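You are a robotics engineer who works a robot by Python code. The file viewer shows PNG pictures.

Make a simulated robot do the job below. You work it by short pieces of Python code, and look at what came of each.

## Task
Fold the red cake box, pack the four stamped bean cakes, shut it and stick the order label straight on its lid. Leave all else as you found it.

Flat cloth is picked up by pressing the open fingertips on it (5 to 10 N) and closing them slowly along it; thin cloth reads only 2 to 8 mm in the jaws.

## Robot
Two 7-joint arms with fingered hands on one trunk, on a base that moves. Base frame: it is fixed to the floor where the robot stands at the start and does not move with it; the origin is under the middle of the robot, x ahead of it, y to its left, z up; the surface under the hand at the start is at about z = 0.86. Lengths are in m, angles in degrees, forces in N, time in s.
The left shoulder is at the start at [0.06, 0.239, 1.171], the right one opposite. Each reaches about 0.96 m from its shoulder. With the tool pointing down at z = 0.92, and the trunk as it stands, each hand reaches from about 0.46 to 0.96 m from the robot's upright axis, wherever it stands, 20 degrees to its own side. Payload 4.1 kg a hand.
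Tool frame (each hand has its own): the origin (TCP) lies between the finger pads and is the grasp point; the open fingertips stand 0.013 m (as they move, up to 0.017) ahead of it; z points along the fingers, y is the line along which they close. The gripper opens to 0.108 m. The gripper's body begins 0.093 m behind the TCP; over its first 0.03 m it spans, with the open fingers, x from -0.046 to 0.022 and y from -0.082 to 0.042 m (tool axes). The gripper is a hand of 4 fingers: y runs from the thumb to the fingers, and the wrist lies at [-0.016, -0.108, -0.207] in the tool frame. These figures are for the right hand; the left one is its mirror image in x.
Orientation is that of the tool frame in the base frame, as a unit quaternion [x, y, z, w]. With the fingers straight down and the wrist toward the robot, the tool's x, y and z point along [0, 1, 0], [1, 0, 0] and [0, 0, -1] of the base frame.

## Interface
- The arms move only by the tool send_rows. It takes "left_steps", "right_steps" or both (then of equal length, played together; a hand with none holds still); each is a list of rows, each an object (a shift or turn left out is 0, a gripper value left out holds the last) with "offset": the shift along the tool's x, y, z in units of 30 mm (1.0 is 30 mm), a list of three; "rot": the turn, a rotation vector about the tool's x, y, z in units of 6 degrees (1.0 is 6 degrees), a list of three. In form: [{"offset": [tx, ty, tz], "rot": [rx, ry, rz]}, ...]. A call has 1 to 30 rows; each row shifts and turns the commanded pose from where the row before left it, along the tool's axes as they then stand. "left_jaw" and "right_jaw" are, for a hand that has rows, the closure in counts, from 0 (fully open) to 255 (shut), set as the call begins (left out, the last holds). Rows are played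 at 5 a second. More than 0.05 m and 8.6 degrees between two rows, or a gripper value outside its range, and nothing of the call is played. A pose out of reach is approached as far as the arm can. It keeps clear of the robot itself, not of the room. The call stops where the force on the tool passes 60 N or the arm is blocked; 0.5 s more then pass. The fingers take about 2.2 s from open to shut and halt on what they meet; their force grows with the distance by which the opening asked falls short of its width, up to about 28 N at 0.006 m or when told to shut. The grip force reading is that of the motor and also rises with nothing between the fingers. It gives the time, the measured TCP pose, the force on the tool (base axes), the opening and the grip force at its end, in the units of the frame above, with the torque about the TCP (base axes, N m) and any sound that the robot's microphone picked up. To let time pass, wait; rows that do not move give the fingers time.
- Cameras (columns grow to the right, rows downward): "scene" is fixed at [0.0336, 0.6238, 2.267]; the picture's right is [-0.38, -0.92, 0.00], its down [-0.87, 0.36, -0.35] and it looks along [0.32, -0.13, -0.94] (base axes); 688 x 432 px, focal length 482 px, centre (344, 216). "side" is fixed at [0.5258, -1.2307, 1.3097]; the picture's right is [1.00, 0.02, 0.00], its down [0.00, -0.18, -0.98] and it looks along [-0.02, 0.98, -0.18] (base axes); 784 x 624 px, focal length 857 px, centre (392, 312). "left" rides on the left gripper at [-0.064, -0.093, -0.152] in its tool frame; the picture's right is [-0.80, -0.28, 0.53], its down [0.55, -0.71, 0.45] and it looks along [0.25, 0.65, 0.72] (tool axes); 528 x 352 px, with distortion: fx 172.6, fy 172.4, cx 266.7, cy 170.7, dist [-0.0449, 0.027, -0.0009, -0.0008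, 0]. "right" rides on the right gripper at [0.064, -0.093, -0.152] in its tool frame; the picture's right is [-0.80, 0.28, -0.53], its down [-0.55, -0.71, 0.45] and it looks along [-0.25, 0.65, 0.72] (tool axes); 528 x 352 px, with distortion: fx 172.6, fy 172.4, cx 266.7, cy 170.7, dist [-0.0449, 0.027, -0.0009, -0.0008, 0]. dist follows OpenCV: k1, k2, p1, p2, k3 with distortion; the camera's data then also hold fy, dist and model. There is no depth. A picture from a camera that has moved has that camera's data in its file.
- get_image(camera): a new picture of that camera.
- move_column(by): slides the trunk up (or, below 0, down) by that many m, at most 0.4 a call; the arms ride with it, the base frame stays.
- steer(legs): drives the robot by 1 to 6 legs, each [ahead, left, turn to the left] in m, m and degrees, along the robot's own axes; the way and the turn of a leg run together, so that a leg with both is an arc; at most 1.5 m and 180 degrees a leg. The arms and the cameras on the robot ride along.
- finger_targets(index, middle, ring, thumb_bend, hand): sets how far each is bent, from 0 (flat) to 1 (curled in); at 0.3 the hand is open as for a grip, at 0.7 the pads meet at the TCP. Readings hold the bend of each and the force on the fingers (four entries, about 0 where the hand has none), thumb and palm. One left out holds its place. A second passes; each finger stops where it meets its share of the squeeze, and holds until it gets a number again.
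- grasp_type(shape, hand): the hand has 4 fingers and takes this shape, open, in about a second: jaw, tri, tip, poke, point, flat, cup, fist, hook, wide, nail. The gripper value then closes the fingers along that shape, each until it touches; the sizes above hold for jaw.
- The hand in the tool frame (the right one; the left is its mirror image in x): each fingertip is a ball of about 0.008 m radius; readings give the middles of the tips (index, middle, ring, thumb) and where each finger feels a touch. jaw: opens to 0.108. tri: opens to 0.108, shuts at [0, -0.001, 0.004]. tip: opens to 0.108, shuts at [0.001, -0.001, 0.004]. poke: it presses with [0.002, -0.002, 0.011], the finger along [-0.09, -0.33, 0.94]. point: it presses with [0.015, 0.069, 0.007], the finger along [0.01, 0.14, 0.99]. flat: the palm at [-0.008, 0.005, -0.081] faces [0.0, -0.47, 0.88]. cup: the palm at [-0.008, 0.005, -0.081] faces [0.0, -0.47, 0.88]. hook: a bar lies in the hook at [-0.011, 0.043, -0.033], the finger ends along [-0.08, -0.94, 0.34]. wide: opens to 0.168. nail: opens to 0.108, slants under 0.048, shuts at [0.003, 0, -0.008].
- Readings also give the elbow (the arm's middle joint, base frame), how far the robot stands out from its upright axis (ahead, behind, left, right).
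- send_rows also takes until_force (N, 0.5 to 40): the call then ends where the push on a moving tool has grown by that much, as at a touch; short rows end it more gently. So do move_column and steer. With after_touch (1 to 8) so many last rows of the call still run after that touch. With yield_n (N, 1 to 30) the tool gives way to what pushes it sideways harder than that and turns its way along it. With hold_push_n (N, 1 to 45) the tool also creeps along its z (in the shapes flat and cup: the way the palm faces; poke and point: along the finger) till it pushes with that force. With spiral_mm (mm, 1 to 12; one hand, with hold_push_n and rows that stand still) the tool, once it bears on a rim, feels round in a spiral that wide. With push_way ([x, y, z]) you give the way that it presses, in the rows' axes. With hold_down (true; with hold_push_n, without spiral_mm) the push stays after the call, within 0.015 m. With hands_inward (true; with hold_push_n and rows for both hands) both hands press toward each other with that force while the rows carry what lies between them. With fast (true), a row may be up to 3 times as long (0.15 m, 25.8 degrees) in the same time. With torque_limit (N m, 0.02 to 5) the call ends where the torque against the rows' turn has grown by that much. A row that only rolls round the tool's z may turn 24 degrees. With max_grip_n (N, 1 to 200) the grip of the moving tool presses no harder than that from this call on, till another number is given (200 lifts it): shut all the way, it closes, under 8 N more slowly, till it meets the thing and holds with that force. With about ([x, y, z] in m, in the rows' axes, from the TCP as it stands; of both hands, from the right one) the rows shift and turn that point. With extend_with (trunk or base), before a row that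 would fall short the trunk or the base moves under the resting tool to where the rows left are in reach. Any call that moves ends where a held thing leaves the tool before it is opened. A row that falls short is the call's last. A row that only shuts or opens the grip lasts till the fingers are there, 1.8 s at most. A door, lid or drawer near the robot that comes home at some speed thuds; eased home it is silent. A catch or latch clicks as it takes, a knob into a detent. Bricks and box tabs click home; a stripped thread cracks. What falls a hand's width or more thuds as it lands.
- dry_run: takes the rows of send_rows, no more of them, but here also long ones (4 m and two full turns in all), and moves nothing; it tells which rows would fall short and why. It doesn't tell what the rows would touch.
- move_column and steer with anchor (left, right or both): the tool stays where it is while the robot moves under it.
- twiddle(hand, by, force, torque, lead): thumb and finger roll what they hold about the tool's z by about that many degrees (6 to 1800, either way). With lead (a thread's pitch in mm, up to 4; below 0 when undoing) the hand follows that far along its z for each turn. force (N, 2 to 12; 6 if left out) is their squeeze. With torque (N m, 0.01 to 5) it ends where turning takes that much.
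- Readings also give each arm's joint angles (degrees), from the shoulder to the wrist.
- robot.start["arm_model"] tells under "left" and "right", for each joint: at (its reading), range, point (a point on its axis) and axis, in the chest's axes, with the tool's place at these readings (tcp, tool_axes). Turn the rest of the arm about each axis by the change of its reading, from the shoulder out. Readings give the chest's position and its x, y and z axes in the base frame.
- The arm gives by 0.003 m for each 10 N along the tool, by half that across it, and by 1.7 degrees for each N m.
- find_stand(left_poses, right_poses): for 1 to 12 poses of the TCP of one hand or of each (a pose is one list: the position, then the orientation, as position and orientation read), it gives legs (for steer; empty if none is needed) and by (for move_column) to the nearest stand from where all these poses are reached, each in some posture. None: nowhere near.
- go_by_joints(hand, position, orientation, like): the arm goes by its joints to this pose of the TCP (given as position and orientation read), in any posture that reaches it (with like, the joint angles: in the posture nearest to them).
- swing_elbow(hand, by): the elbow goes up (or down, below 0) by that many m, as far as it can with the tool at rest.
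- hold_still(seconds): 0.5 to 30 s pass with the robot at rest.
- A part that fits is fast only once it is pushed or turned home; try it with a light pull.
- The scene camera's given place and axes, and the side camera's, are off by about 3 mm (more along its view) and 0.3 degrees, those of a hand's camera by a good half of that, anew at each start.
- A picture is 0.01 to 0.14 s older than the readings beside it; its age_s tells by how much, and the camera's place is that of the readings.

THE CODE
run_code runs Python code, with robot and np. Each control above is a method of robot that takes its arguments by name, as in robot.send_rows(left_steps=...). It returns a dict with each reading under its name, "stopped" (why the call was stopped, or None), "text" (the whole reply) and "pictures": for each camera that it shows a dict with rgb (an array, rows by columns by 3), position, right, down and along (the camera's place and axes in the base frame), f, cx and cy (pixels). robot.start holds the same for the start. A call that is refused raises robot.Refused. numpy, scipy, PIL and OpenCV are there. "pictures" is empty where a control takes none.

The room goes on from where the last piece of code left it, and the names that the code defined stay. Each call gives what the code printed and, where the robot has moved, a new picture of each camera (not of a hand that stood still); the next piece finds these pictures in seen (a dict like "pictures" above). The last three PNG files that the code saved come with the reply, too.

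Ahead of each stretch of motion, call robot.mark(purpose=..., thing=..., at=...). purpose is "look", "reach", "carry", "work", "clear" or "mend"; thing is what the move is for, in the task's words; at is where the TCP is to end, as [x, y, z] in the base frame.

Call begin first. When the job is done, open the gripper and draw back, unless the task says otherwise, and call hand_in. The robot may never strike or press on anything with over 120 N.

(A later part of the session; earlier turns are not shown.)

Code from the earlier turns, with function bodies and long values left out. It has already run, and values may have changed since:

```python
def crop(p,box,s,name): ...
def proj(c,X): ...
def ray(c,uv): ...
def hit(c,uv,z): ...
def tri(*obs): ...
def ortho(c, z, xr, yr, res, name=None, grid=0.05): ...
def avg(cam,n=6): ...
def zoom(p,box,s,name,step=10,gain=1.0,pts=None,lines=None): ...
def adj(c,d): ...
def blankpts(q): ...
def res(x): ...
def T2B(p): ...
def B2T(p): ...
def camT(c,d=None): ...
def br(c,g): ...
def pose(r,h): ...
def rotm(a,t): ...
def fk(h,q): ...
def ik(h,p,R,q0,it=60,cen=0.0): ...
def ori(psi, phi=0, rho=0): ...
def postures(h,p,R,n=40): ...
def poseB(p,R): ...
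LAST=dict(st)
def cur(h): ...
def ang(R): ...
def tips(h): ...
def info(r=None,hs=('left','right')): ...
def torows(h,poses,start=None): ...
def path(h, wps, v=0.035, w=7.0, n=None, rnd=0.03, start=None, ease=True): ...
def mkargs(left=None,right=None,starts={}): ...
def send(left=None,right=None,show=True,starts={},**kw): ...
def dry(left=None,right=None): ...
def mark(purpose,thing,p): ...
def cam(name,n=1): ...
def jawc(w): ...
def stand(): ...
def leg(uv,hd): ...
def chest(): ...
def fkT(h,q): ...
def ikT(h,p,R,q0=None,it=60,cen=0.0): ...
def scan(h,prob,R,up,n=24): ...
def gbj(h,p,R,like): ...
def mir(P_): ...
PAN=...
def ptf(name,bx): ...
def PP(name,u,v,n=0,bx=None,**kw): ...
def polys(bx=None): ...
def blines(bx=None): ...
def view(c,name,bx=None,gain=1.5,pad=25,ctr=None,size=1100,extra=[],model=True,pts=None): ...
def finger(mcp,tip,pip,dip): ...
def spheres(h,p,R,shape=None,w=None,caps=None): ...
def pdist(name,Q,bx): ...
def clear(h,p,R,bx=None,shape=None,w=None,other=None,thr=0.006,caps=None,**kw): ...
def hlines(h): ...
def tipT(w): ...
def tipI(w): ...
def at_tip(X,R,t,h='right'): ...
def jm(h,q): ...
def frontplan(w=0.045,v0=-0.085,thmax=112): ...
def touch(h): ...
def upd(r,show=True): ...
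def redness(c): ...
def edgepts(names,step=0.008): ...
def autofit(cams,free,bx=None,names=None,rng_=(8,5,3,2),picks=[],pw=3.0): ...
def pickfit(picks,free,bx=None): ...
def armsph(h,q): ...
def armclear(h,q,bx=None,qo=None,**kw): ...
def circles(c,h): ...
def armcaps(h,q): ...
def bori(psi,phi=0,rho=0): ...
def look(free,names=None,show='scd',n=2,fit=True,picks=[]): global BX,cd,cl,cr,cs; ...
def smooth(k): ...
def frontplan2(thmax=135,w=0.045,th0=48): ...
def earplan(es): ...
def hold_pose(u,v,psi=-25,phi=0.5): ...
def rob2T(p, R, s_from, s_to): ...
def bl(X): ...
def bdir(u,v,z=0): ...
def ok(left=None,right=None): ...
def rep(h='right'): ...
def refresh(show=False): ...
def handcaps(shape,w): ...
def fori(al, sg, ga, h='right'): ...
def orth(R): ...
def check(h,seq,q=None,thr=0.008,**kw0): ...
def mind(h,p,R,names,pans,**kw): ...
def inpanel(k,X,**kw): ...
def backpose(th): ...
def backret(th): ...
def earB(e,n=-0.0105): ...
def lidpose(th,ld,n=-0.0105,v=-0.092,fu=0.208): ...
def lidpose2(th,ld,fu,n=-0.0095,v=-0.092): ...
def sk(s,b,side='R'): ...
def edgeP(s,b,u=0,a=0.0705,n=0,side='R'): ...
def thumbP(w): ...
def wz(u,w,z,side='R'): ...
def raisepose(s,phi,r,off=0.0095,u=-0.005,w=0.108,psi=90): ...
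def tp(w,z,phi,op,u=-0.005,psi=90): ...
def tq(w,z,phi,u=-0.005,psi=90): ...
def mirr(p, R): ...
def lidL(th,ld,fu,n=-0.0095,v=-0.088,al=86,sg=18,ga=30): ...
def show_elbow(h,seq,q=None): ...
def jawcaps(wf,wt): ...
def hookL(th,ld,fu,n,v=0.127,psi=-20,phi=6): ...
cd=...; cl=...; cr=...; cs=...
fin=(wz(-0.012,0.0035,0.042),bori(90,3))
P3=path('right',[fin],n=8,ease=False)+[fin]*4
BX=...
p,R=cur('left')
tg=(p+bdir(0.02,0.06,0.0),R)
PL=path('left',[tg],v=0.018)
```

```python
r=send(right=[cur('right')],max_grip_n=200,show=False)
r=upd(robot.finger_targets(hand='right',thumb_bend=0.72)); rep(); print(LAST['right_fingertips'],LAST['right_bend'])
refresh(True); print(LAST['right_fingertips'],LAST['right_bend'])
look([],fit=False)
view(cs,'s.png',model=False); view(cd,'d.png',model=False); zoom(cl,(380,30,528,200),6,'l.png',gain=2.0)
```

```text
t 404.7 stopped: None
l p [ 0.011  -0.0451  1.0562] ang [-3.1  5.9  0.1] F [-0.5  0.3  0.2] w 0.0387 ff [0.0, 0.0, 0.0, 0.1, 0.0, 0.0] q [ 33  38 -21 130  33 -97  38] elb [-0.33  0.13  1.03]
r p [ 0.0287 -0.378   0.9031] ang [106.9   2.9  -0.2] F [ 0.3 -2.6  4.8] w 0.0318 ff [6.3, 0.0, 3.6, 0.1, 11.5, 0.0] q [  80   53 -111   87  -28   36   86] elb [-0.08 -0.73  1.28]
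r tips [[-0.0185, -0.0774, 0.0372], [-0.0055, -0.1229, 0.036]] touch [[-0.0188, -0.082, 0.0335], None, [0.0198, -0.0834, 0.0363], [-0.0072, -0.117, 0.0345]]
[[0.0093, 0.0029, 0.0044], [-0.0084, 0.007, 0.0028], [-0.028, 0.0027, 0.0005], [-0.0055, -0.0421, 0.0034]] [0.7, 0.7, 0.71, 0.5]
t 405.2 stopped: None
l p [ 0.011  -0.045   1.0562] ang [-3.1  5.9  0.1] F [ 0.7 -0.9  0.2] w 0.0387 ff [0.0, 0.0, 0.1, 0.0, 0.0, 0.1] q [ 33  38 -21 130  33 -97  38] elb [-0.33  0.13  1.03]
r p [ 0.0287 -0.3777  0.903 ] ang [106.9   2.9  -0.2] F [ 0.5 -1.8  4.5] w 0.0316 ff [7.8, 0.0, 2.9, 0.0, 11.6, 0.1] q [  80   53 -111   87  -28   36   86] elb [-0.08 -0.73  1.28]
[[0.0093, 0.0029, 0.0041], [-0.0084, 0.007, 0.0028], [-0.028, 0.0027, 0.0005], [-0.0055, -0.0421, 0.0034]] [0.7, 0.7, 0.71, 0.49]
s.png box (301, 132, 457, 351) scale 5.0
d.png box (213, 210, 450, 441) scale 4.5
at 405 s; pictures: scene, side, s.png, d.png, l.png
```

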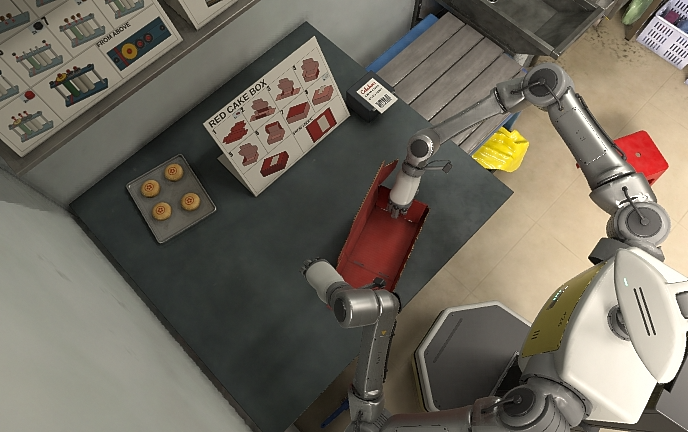

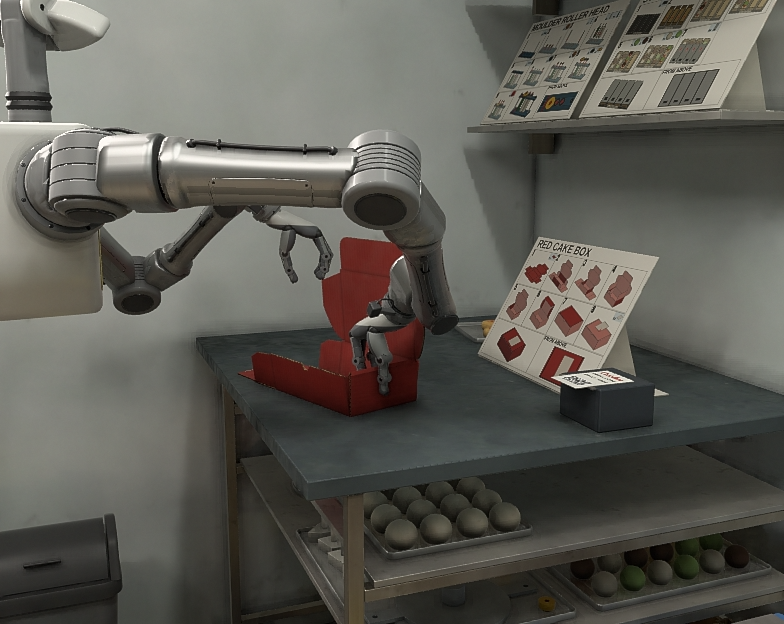

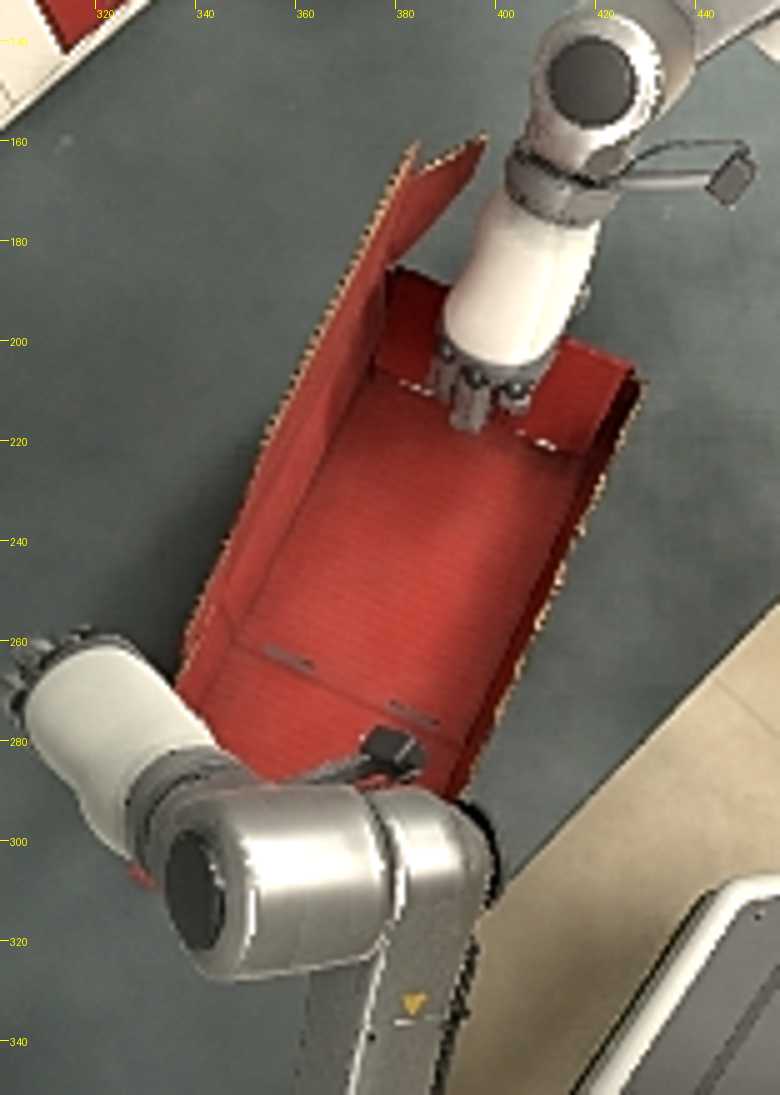

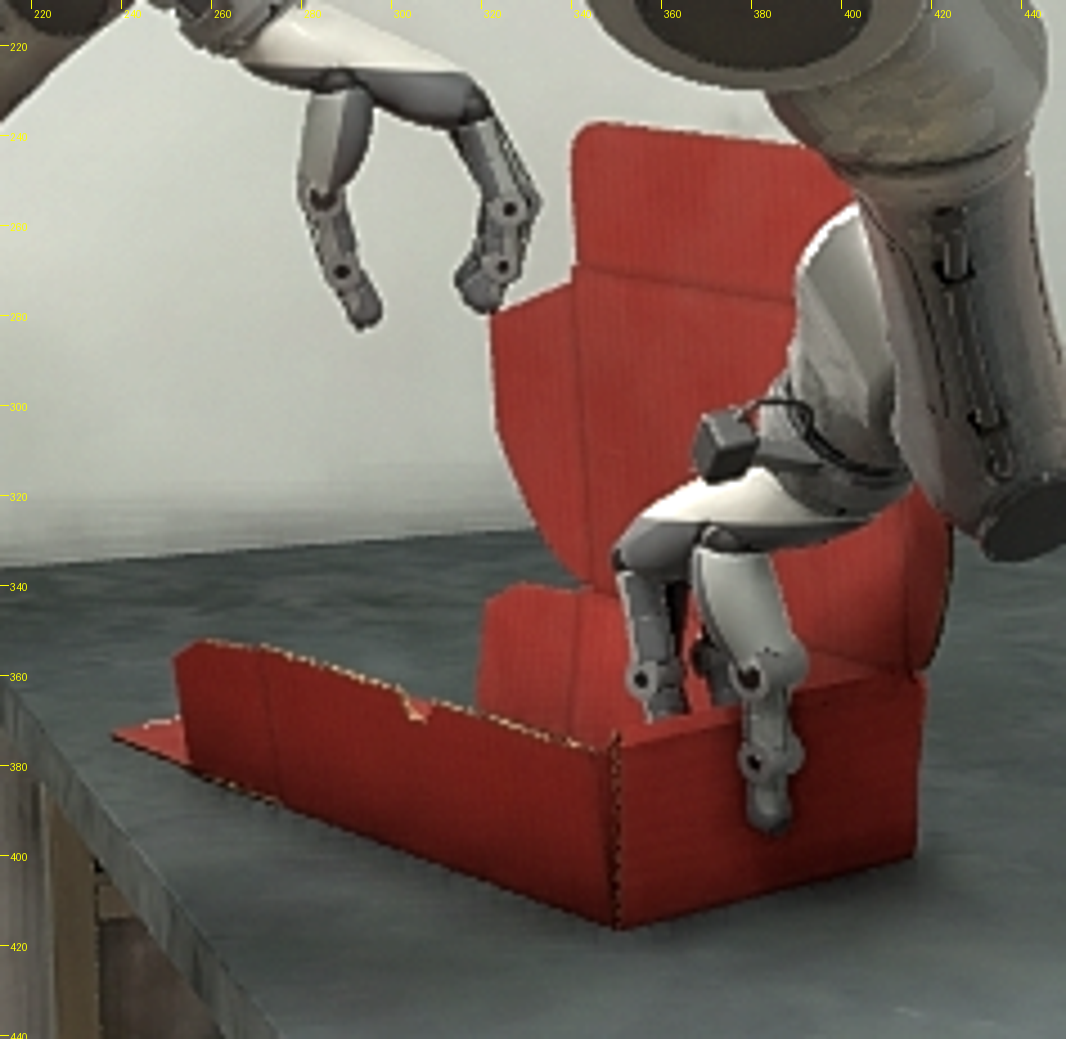

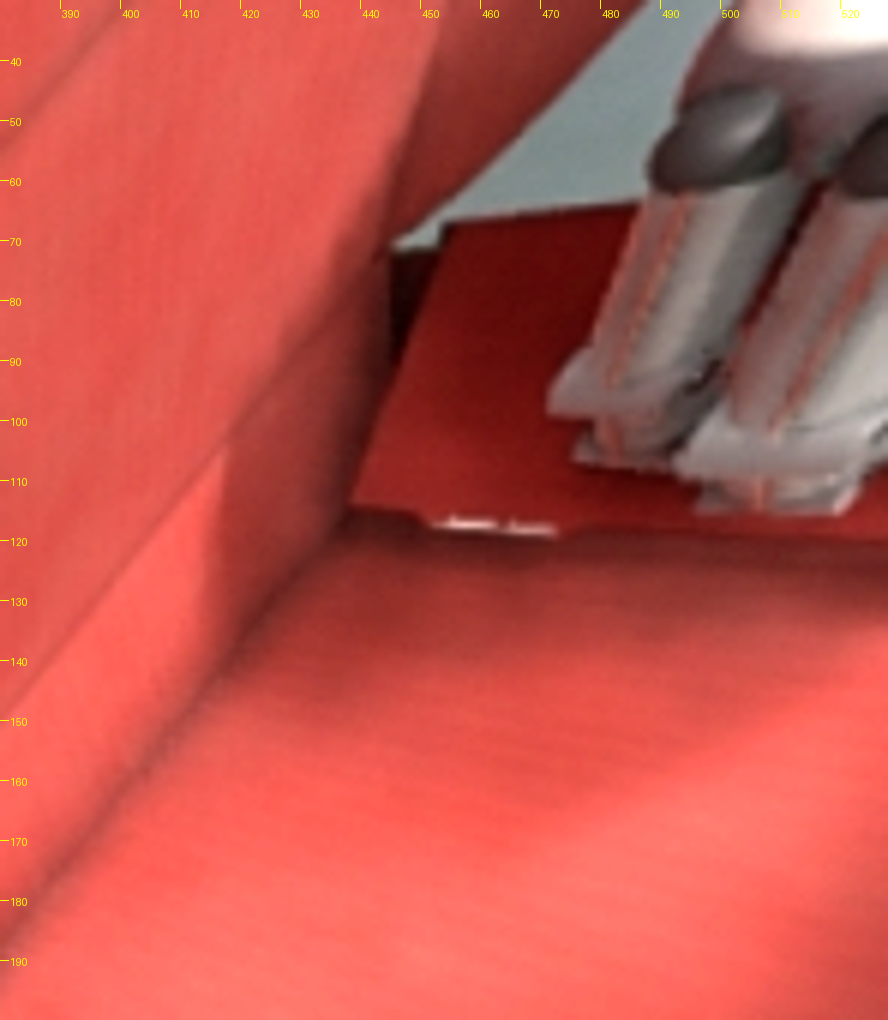

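```python
cs,cd,cl,cr=cam('scene',4),cam('side',4),cam('left',4),cam('right',4)
zoom(cr,(165,160,265,250),11,'a.png',gain=2.6,step=10)
zoom(cd,(335,350,435,425),11,'b.png',gain=2.6,step=10)
zoom(cs,(365,172,445,235),13,'c.png',gain=2.2,step=10)
```

```text
at 405 s; pictures: a.png, b.png, c.png
```

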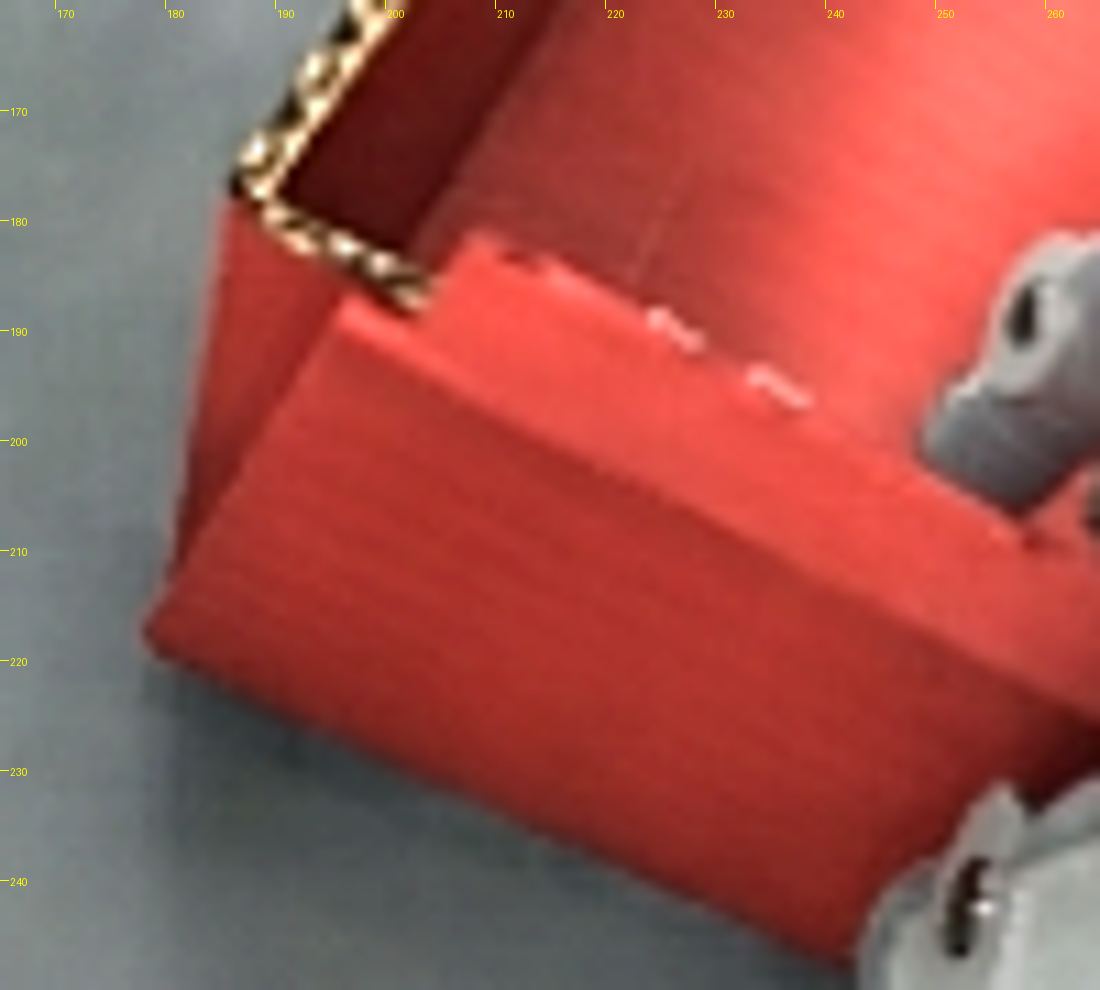

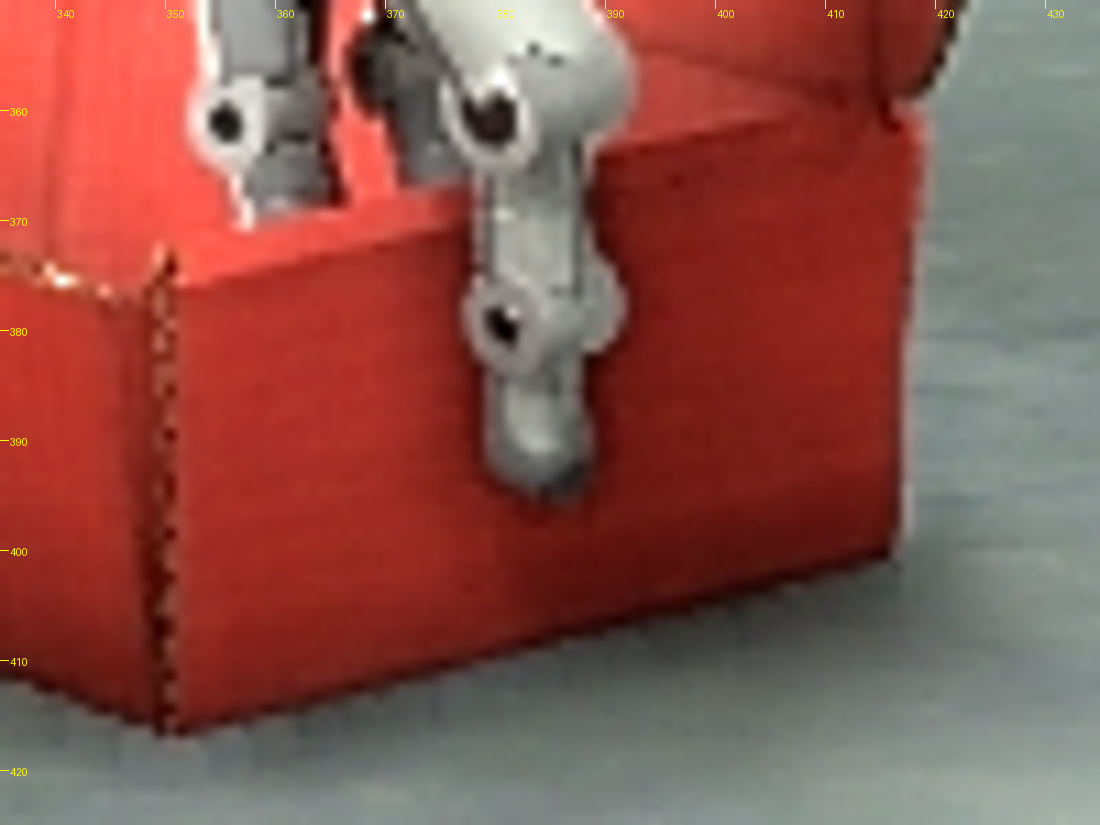

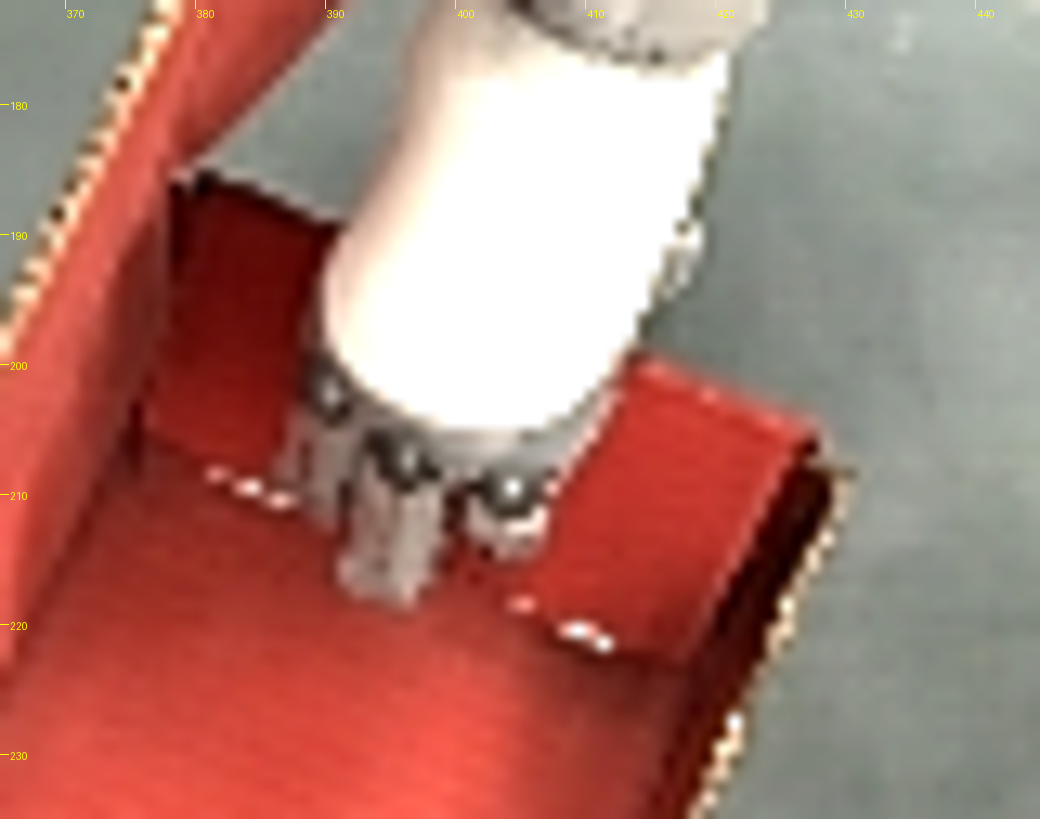

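```python
import inspect
cs=cam('scene',6); cd=cam('side',6); cl=cam('left',6); cr=cam('right',6)
view(cd,'a.png',model=False,gain=1.7)
view(cs,'b.png',model=False,gain=1.5)
zoom(cr,(0,0,528,352),2.2,'c.png',step=20,gain=1.4)
rep('right')
```

```text
a.png box (213, 210, 450, 441) scale 4.5
b.png box (301, 132, 457, 351) scale 5.0
r tips [[-0.0185, -0.0772, 0.0374], [-0.0055, -0.1227, 0.0359]] touch [[-0.0184, -0.0816, 0.0342], None, [0.0191, -0.0835, 0.037], [-0.0065, -0.1166, 0.0358]]
at 405 s; pictures: a.png, b.png, c.png
```

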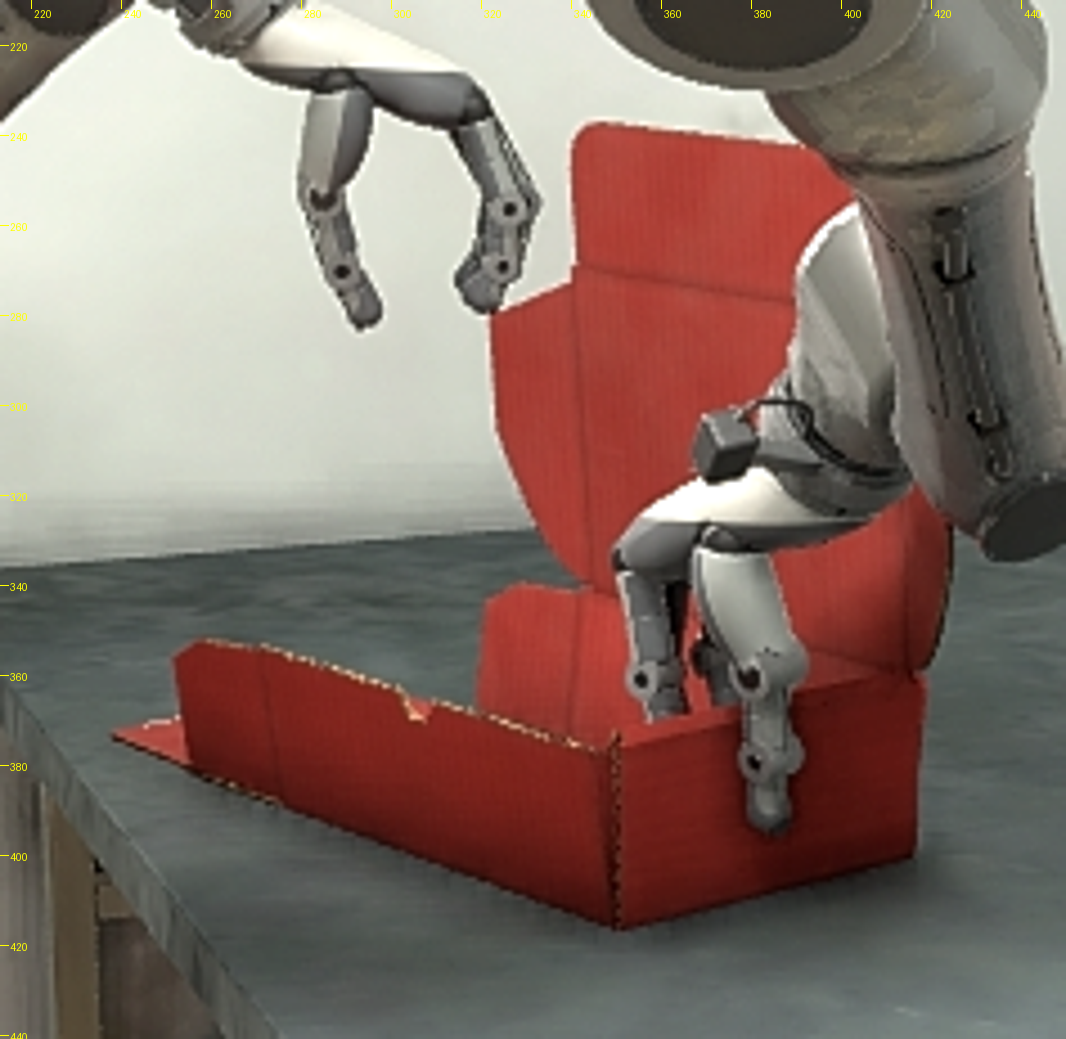

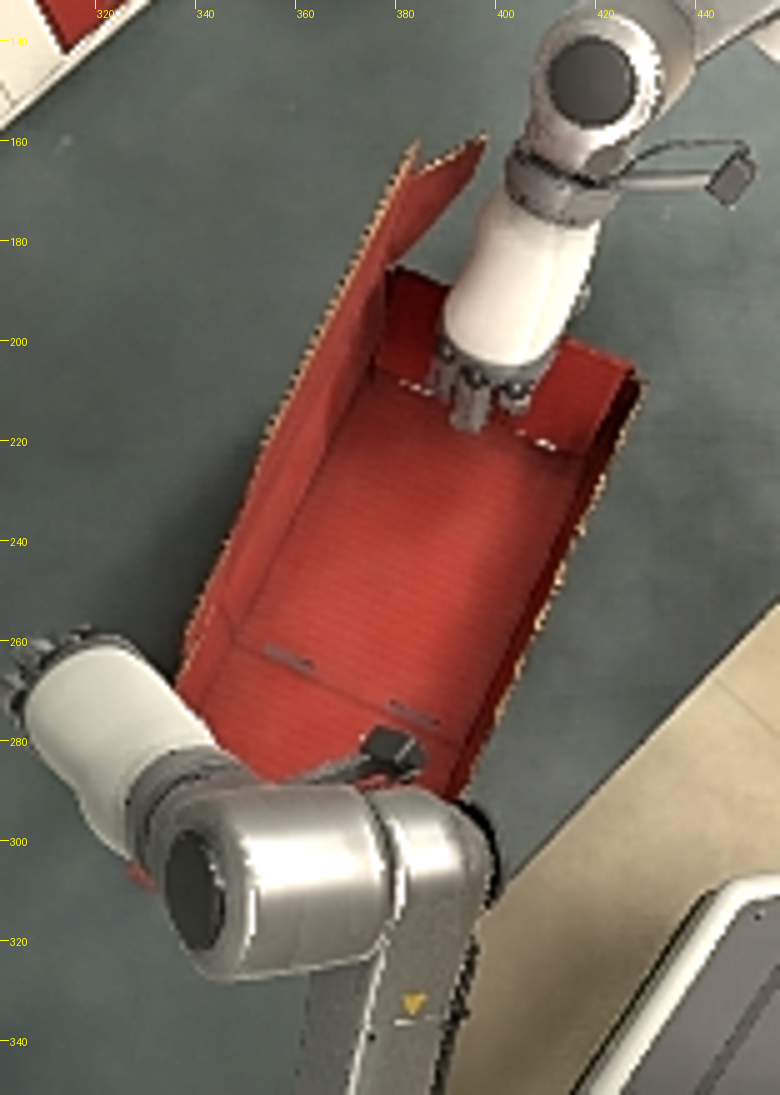

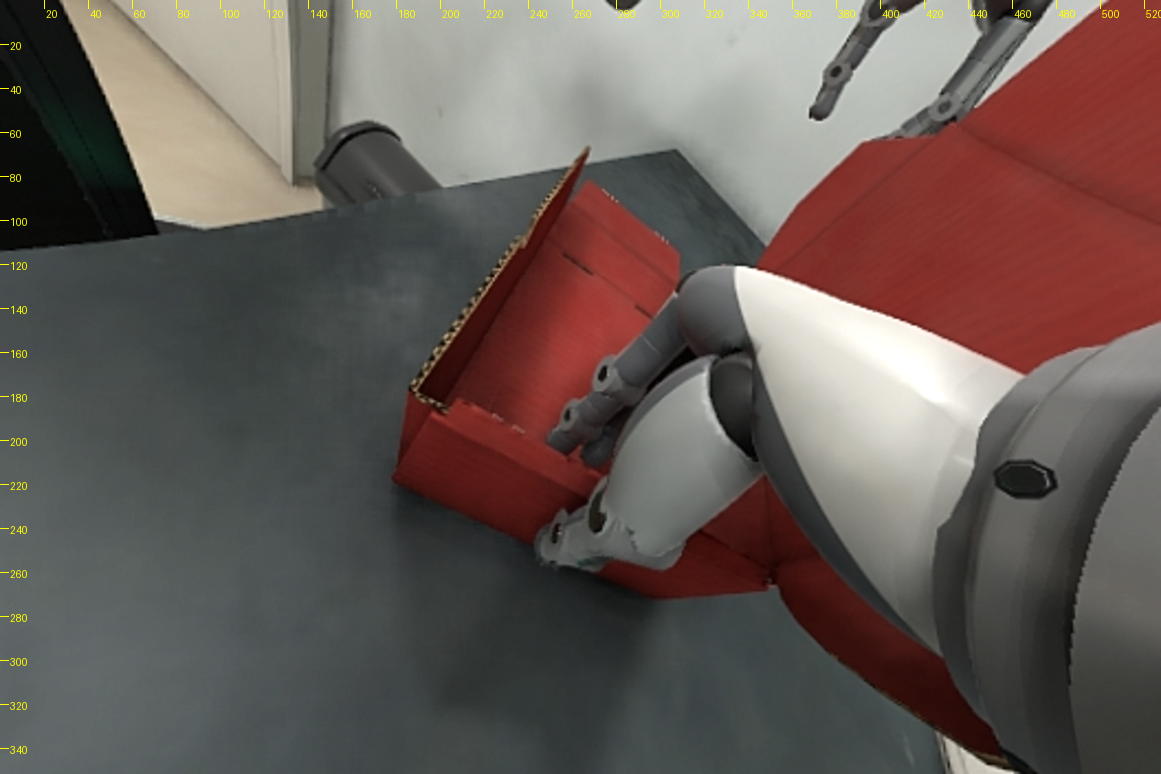

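```python
zoom(cr,(165,150,295,270),8,'a.png',step=10,gain=1.8)
zoom(cl,(0,0,528,352),2.2,'b.png',step=20,gain=1.4)
zoom(cs,(360,170,440,240),13,'c.png',step=10,gain=2.0)
```

```text
at 405 s; pictures: a.png, b.png, c.png
```

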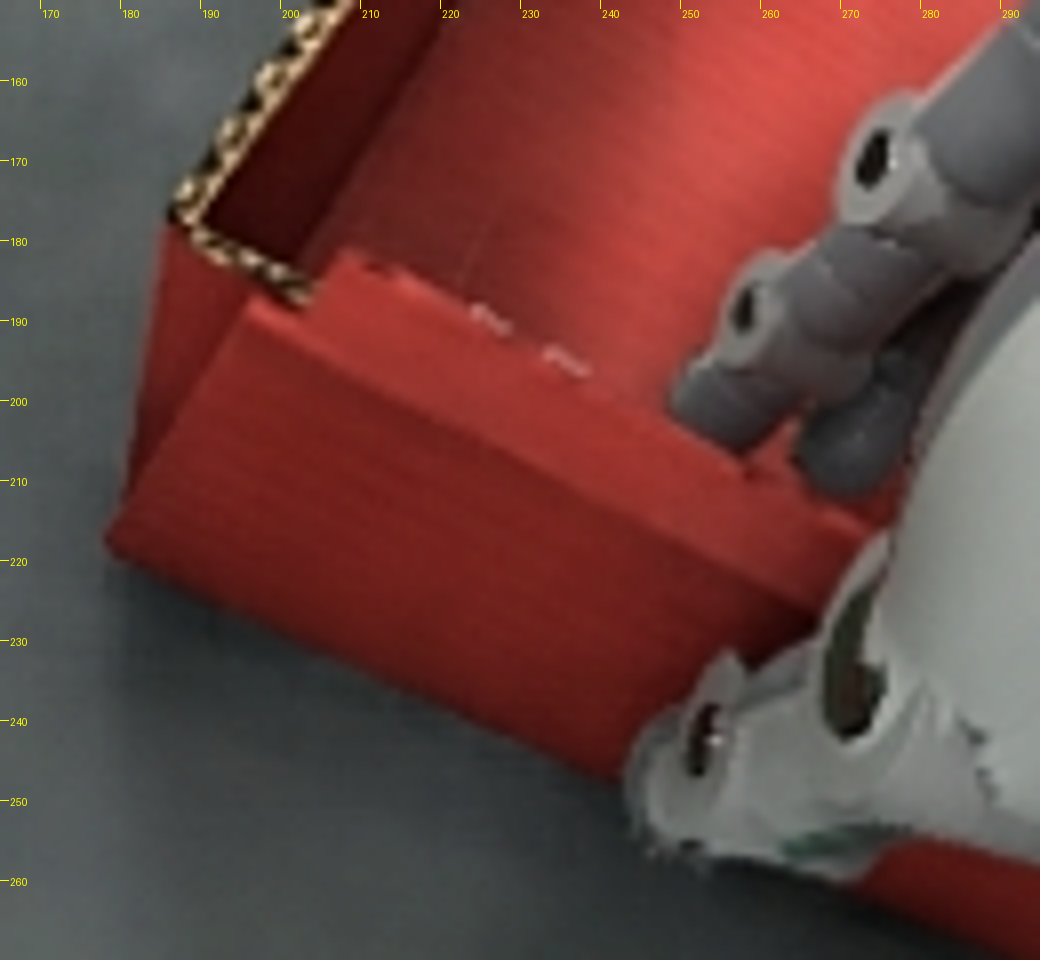

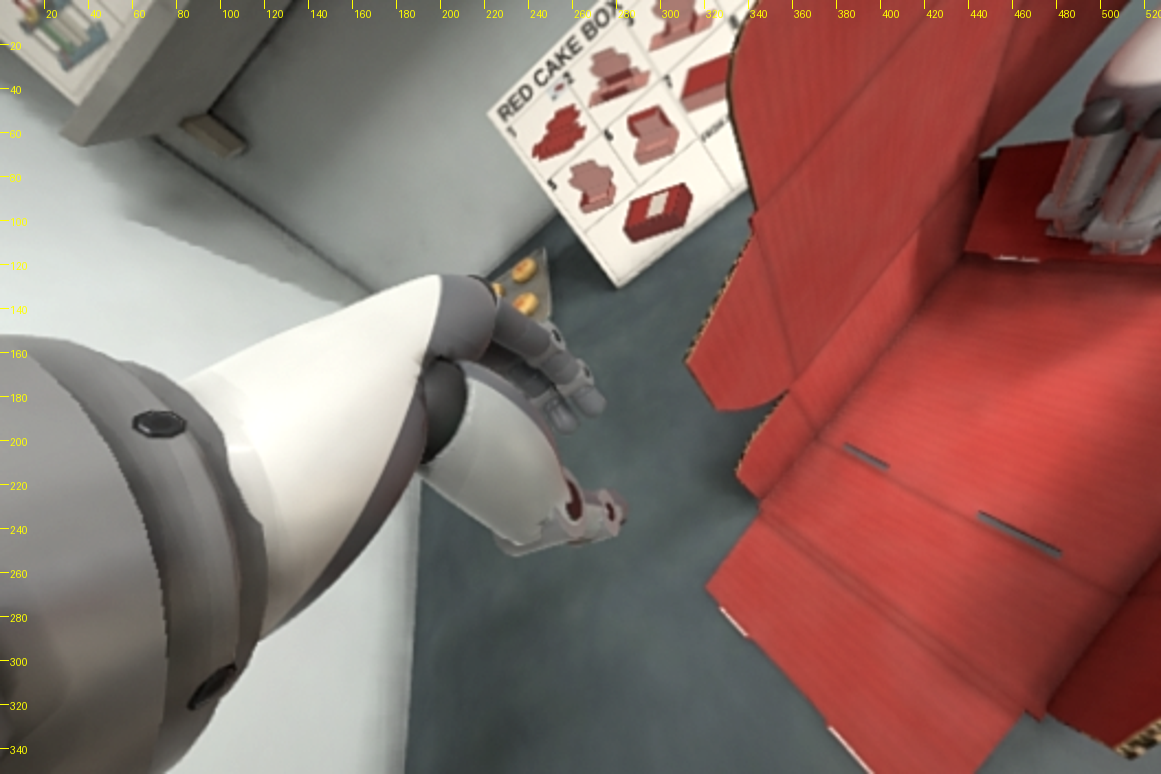

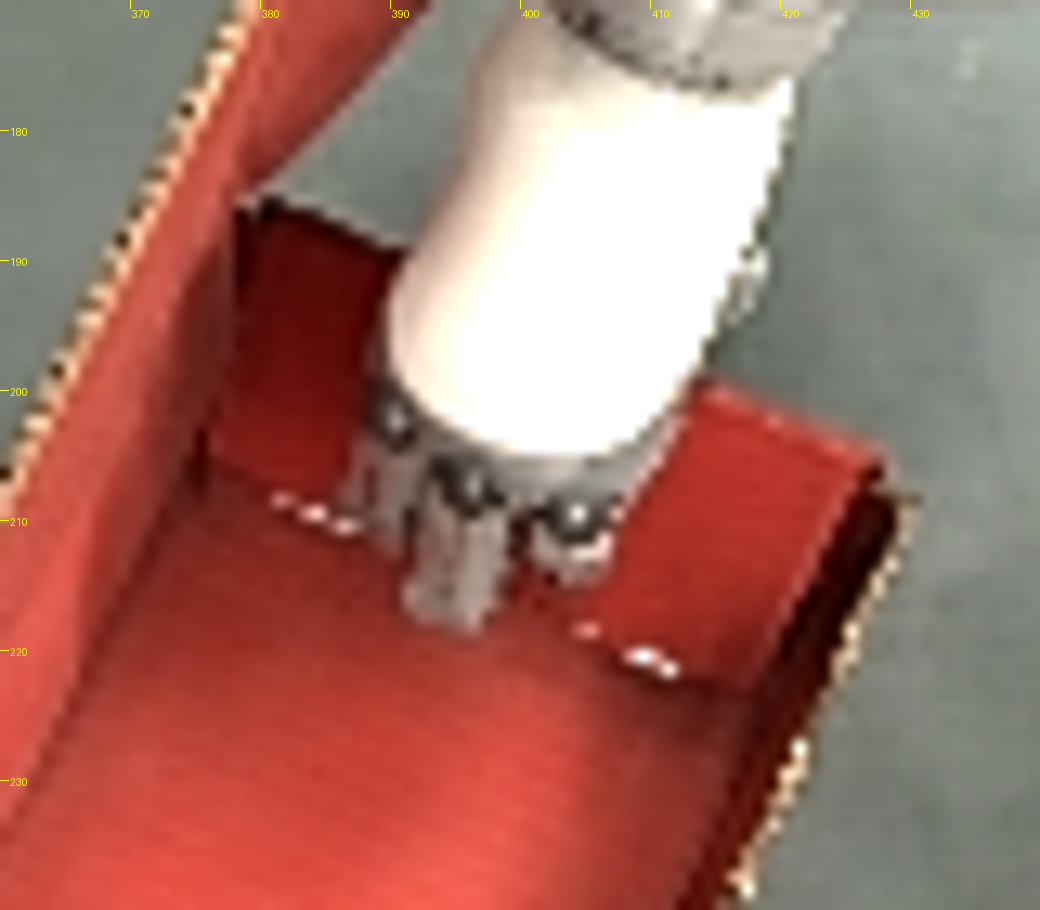

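```python
b0=dict(BX); b0.update(v=-0.295,sR=90,tR=72,iR=72)
b1=autofit([cs,cd,cl,cr],['u','v','yaw','front','back','lid','sR','tR','iR'],bx=b0)
b0.update(tR=10,iR=135)
b2=autofit([cs,cd,cl,cr],['u','v','yaw','front','back','lid','sR','tR','iR'],bx=b0)
zoom(cd,(335,345,430,425),11,'a.png',gain=2.0,lines=blines(b1))
zoom(cr,(165,150,295,270),8,'b.png',gain=1.8,lines=[np.vstack([np.linspace(a,b_,6) for a,b_ in zip(L,L[1:])]) for L in map(np.array,blines(b1))])
zoom(cd,(335,345,430,425),11,'c.png',gain=2.6)
print(PAN['tR'],PAN['iR'],PAN['sR'],PAN['eFR'])
```

```text
{'u': 0.0053, 'v': -0.2955, 'yaw': 20.4, 'front': 87.2, 'back': 72.7, 'lid': 23.0, 'sR': 89.1, 'tR': 47.8, 'iR': 96.7} n 687 med 0.62
{'u': 0.0053, 'v': -0.2955, 'yaw': 20.4, 'front': 87.2, 'back': 72.7, 'lid': 23.1, 'sR': 89.1, 'tR': 48.5, 'iR': 95.9} n 686 med 0.62
('sR', (0, -0.1925), (-1, 0, 0), [(-0.074, -0.1925), (0.074, -0.1925), (0.074, -0.1995), (-0.074, -0.1995)]) ('tR', (0, -0.1995), (-1, 0, 0), [(-0.074, -0.1995), (0.074, -0.1995), (0.071, -0.27), (-0.071, -0.27)]) ('base', (0, -0.119), (-1, 0, 0), [(-0.078, -0.119), (0.078, -0.119), (0.078, -0.1925), (-0.078, -0.1925)]) ('front', (0, -0.1155), (-1, 0, 0), [(-0.08, -0.1155), (-0.08, -0.188), (-0.133, -0.188), (-0.145, -0.165), (-0.148, -0.1155)])
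at 405 s; pictures: a.png, b.png, c.png
```

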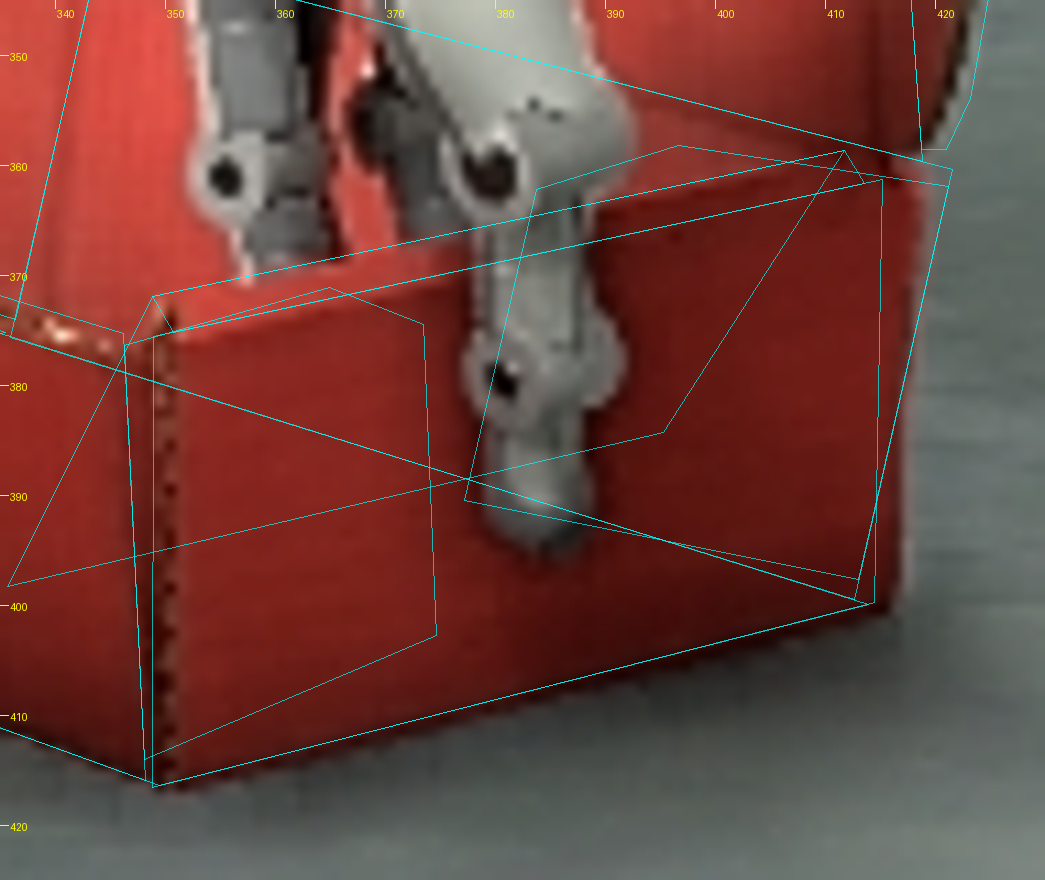

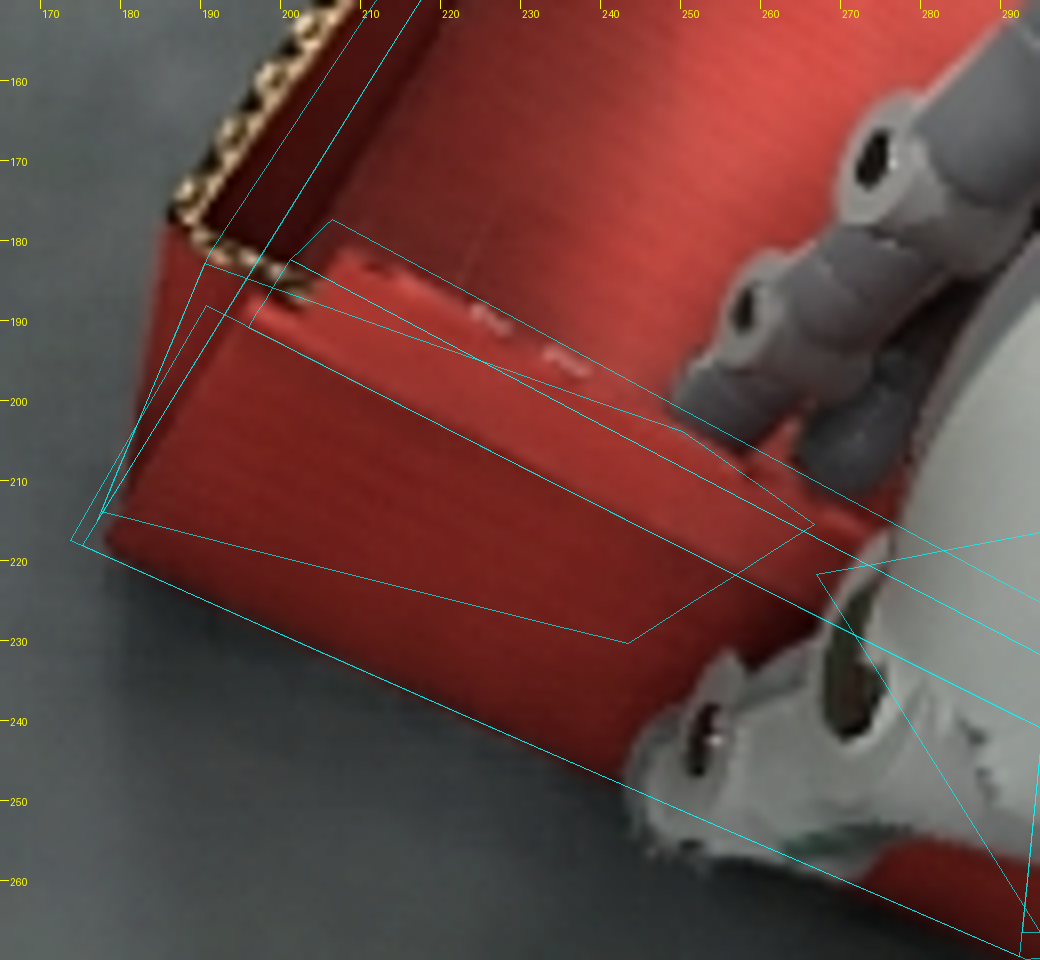

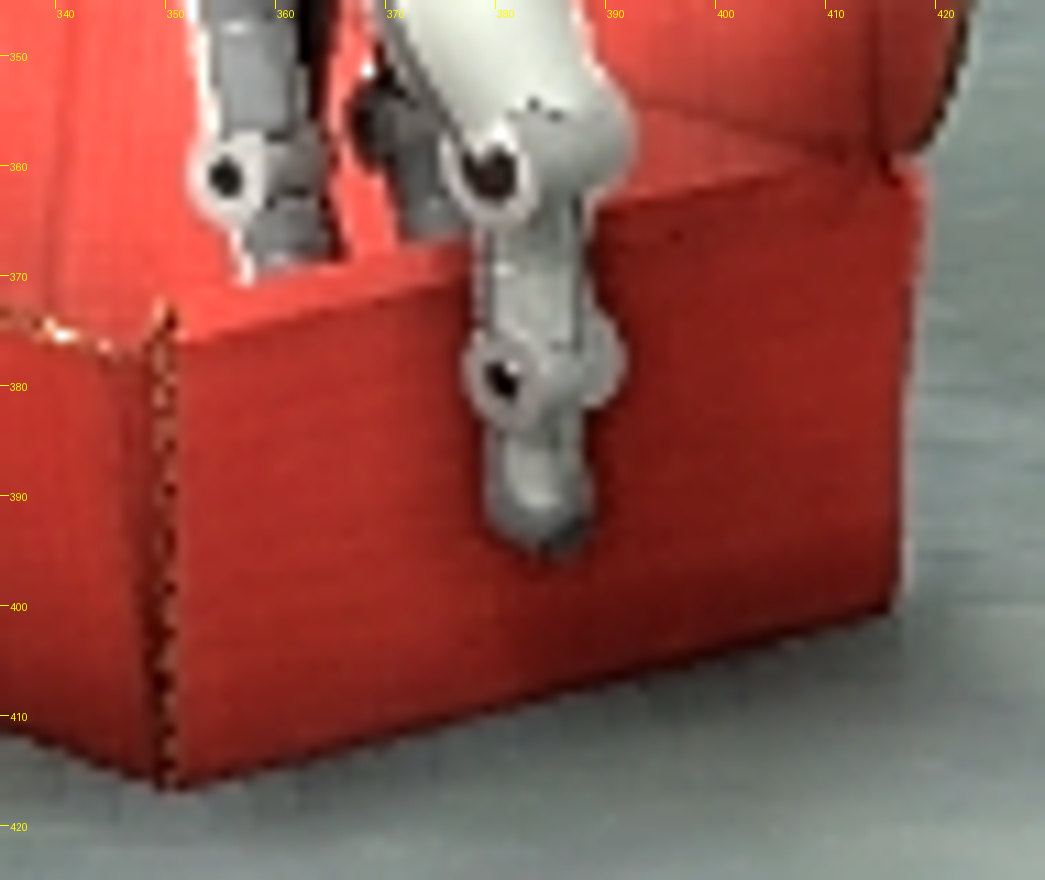

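```python
cl=cam('left',10); cs=cam('scene',10); cr=cam('right',10)
zoom(cl,(410,45,528,140),9,'a.png',gain=2.6,step=10)
zoom(cr,(280,205,380,290),11,'b.png',gain=2.6,step=10)
zoom(cs,(362,175,402,222),22,'c.png',gain=2.4,step=5)
```

```text
at 405 s; pictures: a.png, b.png, c.png
```

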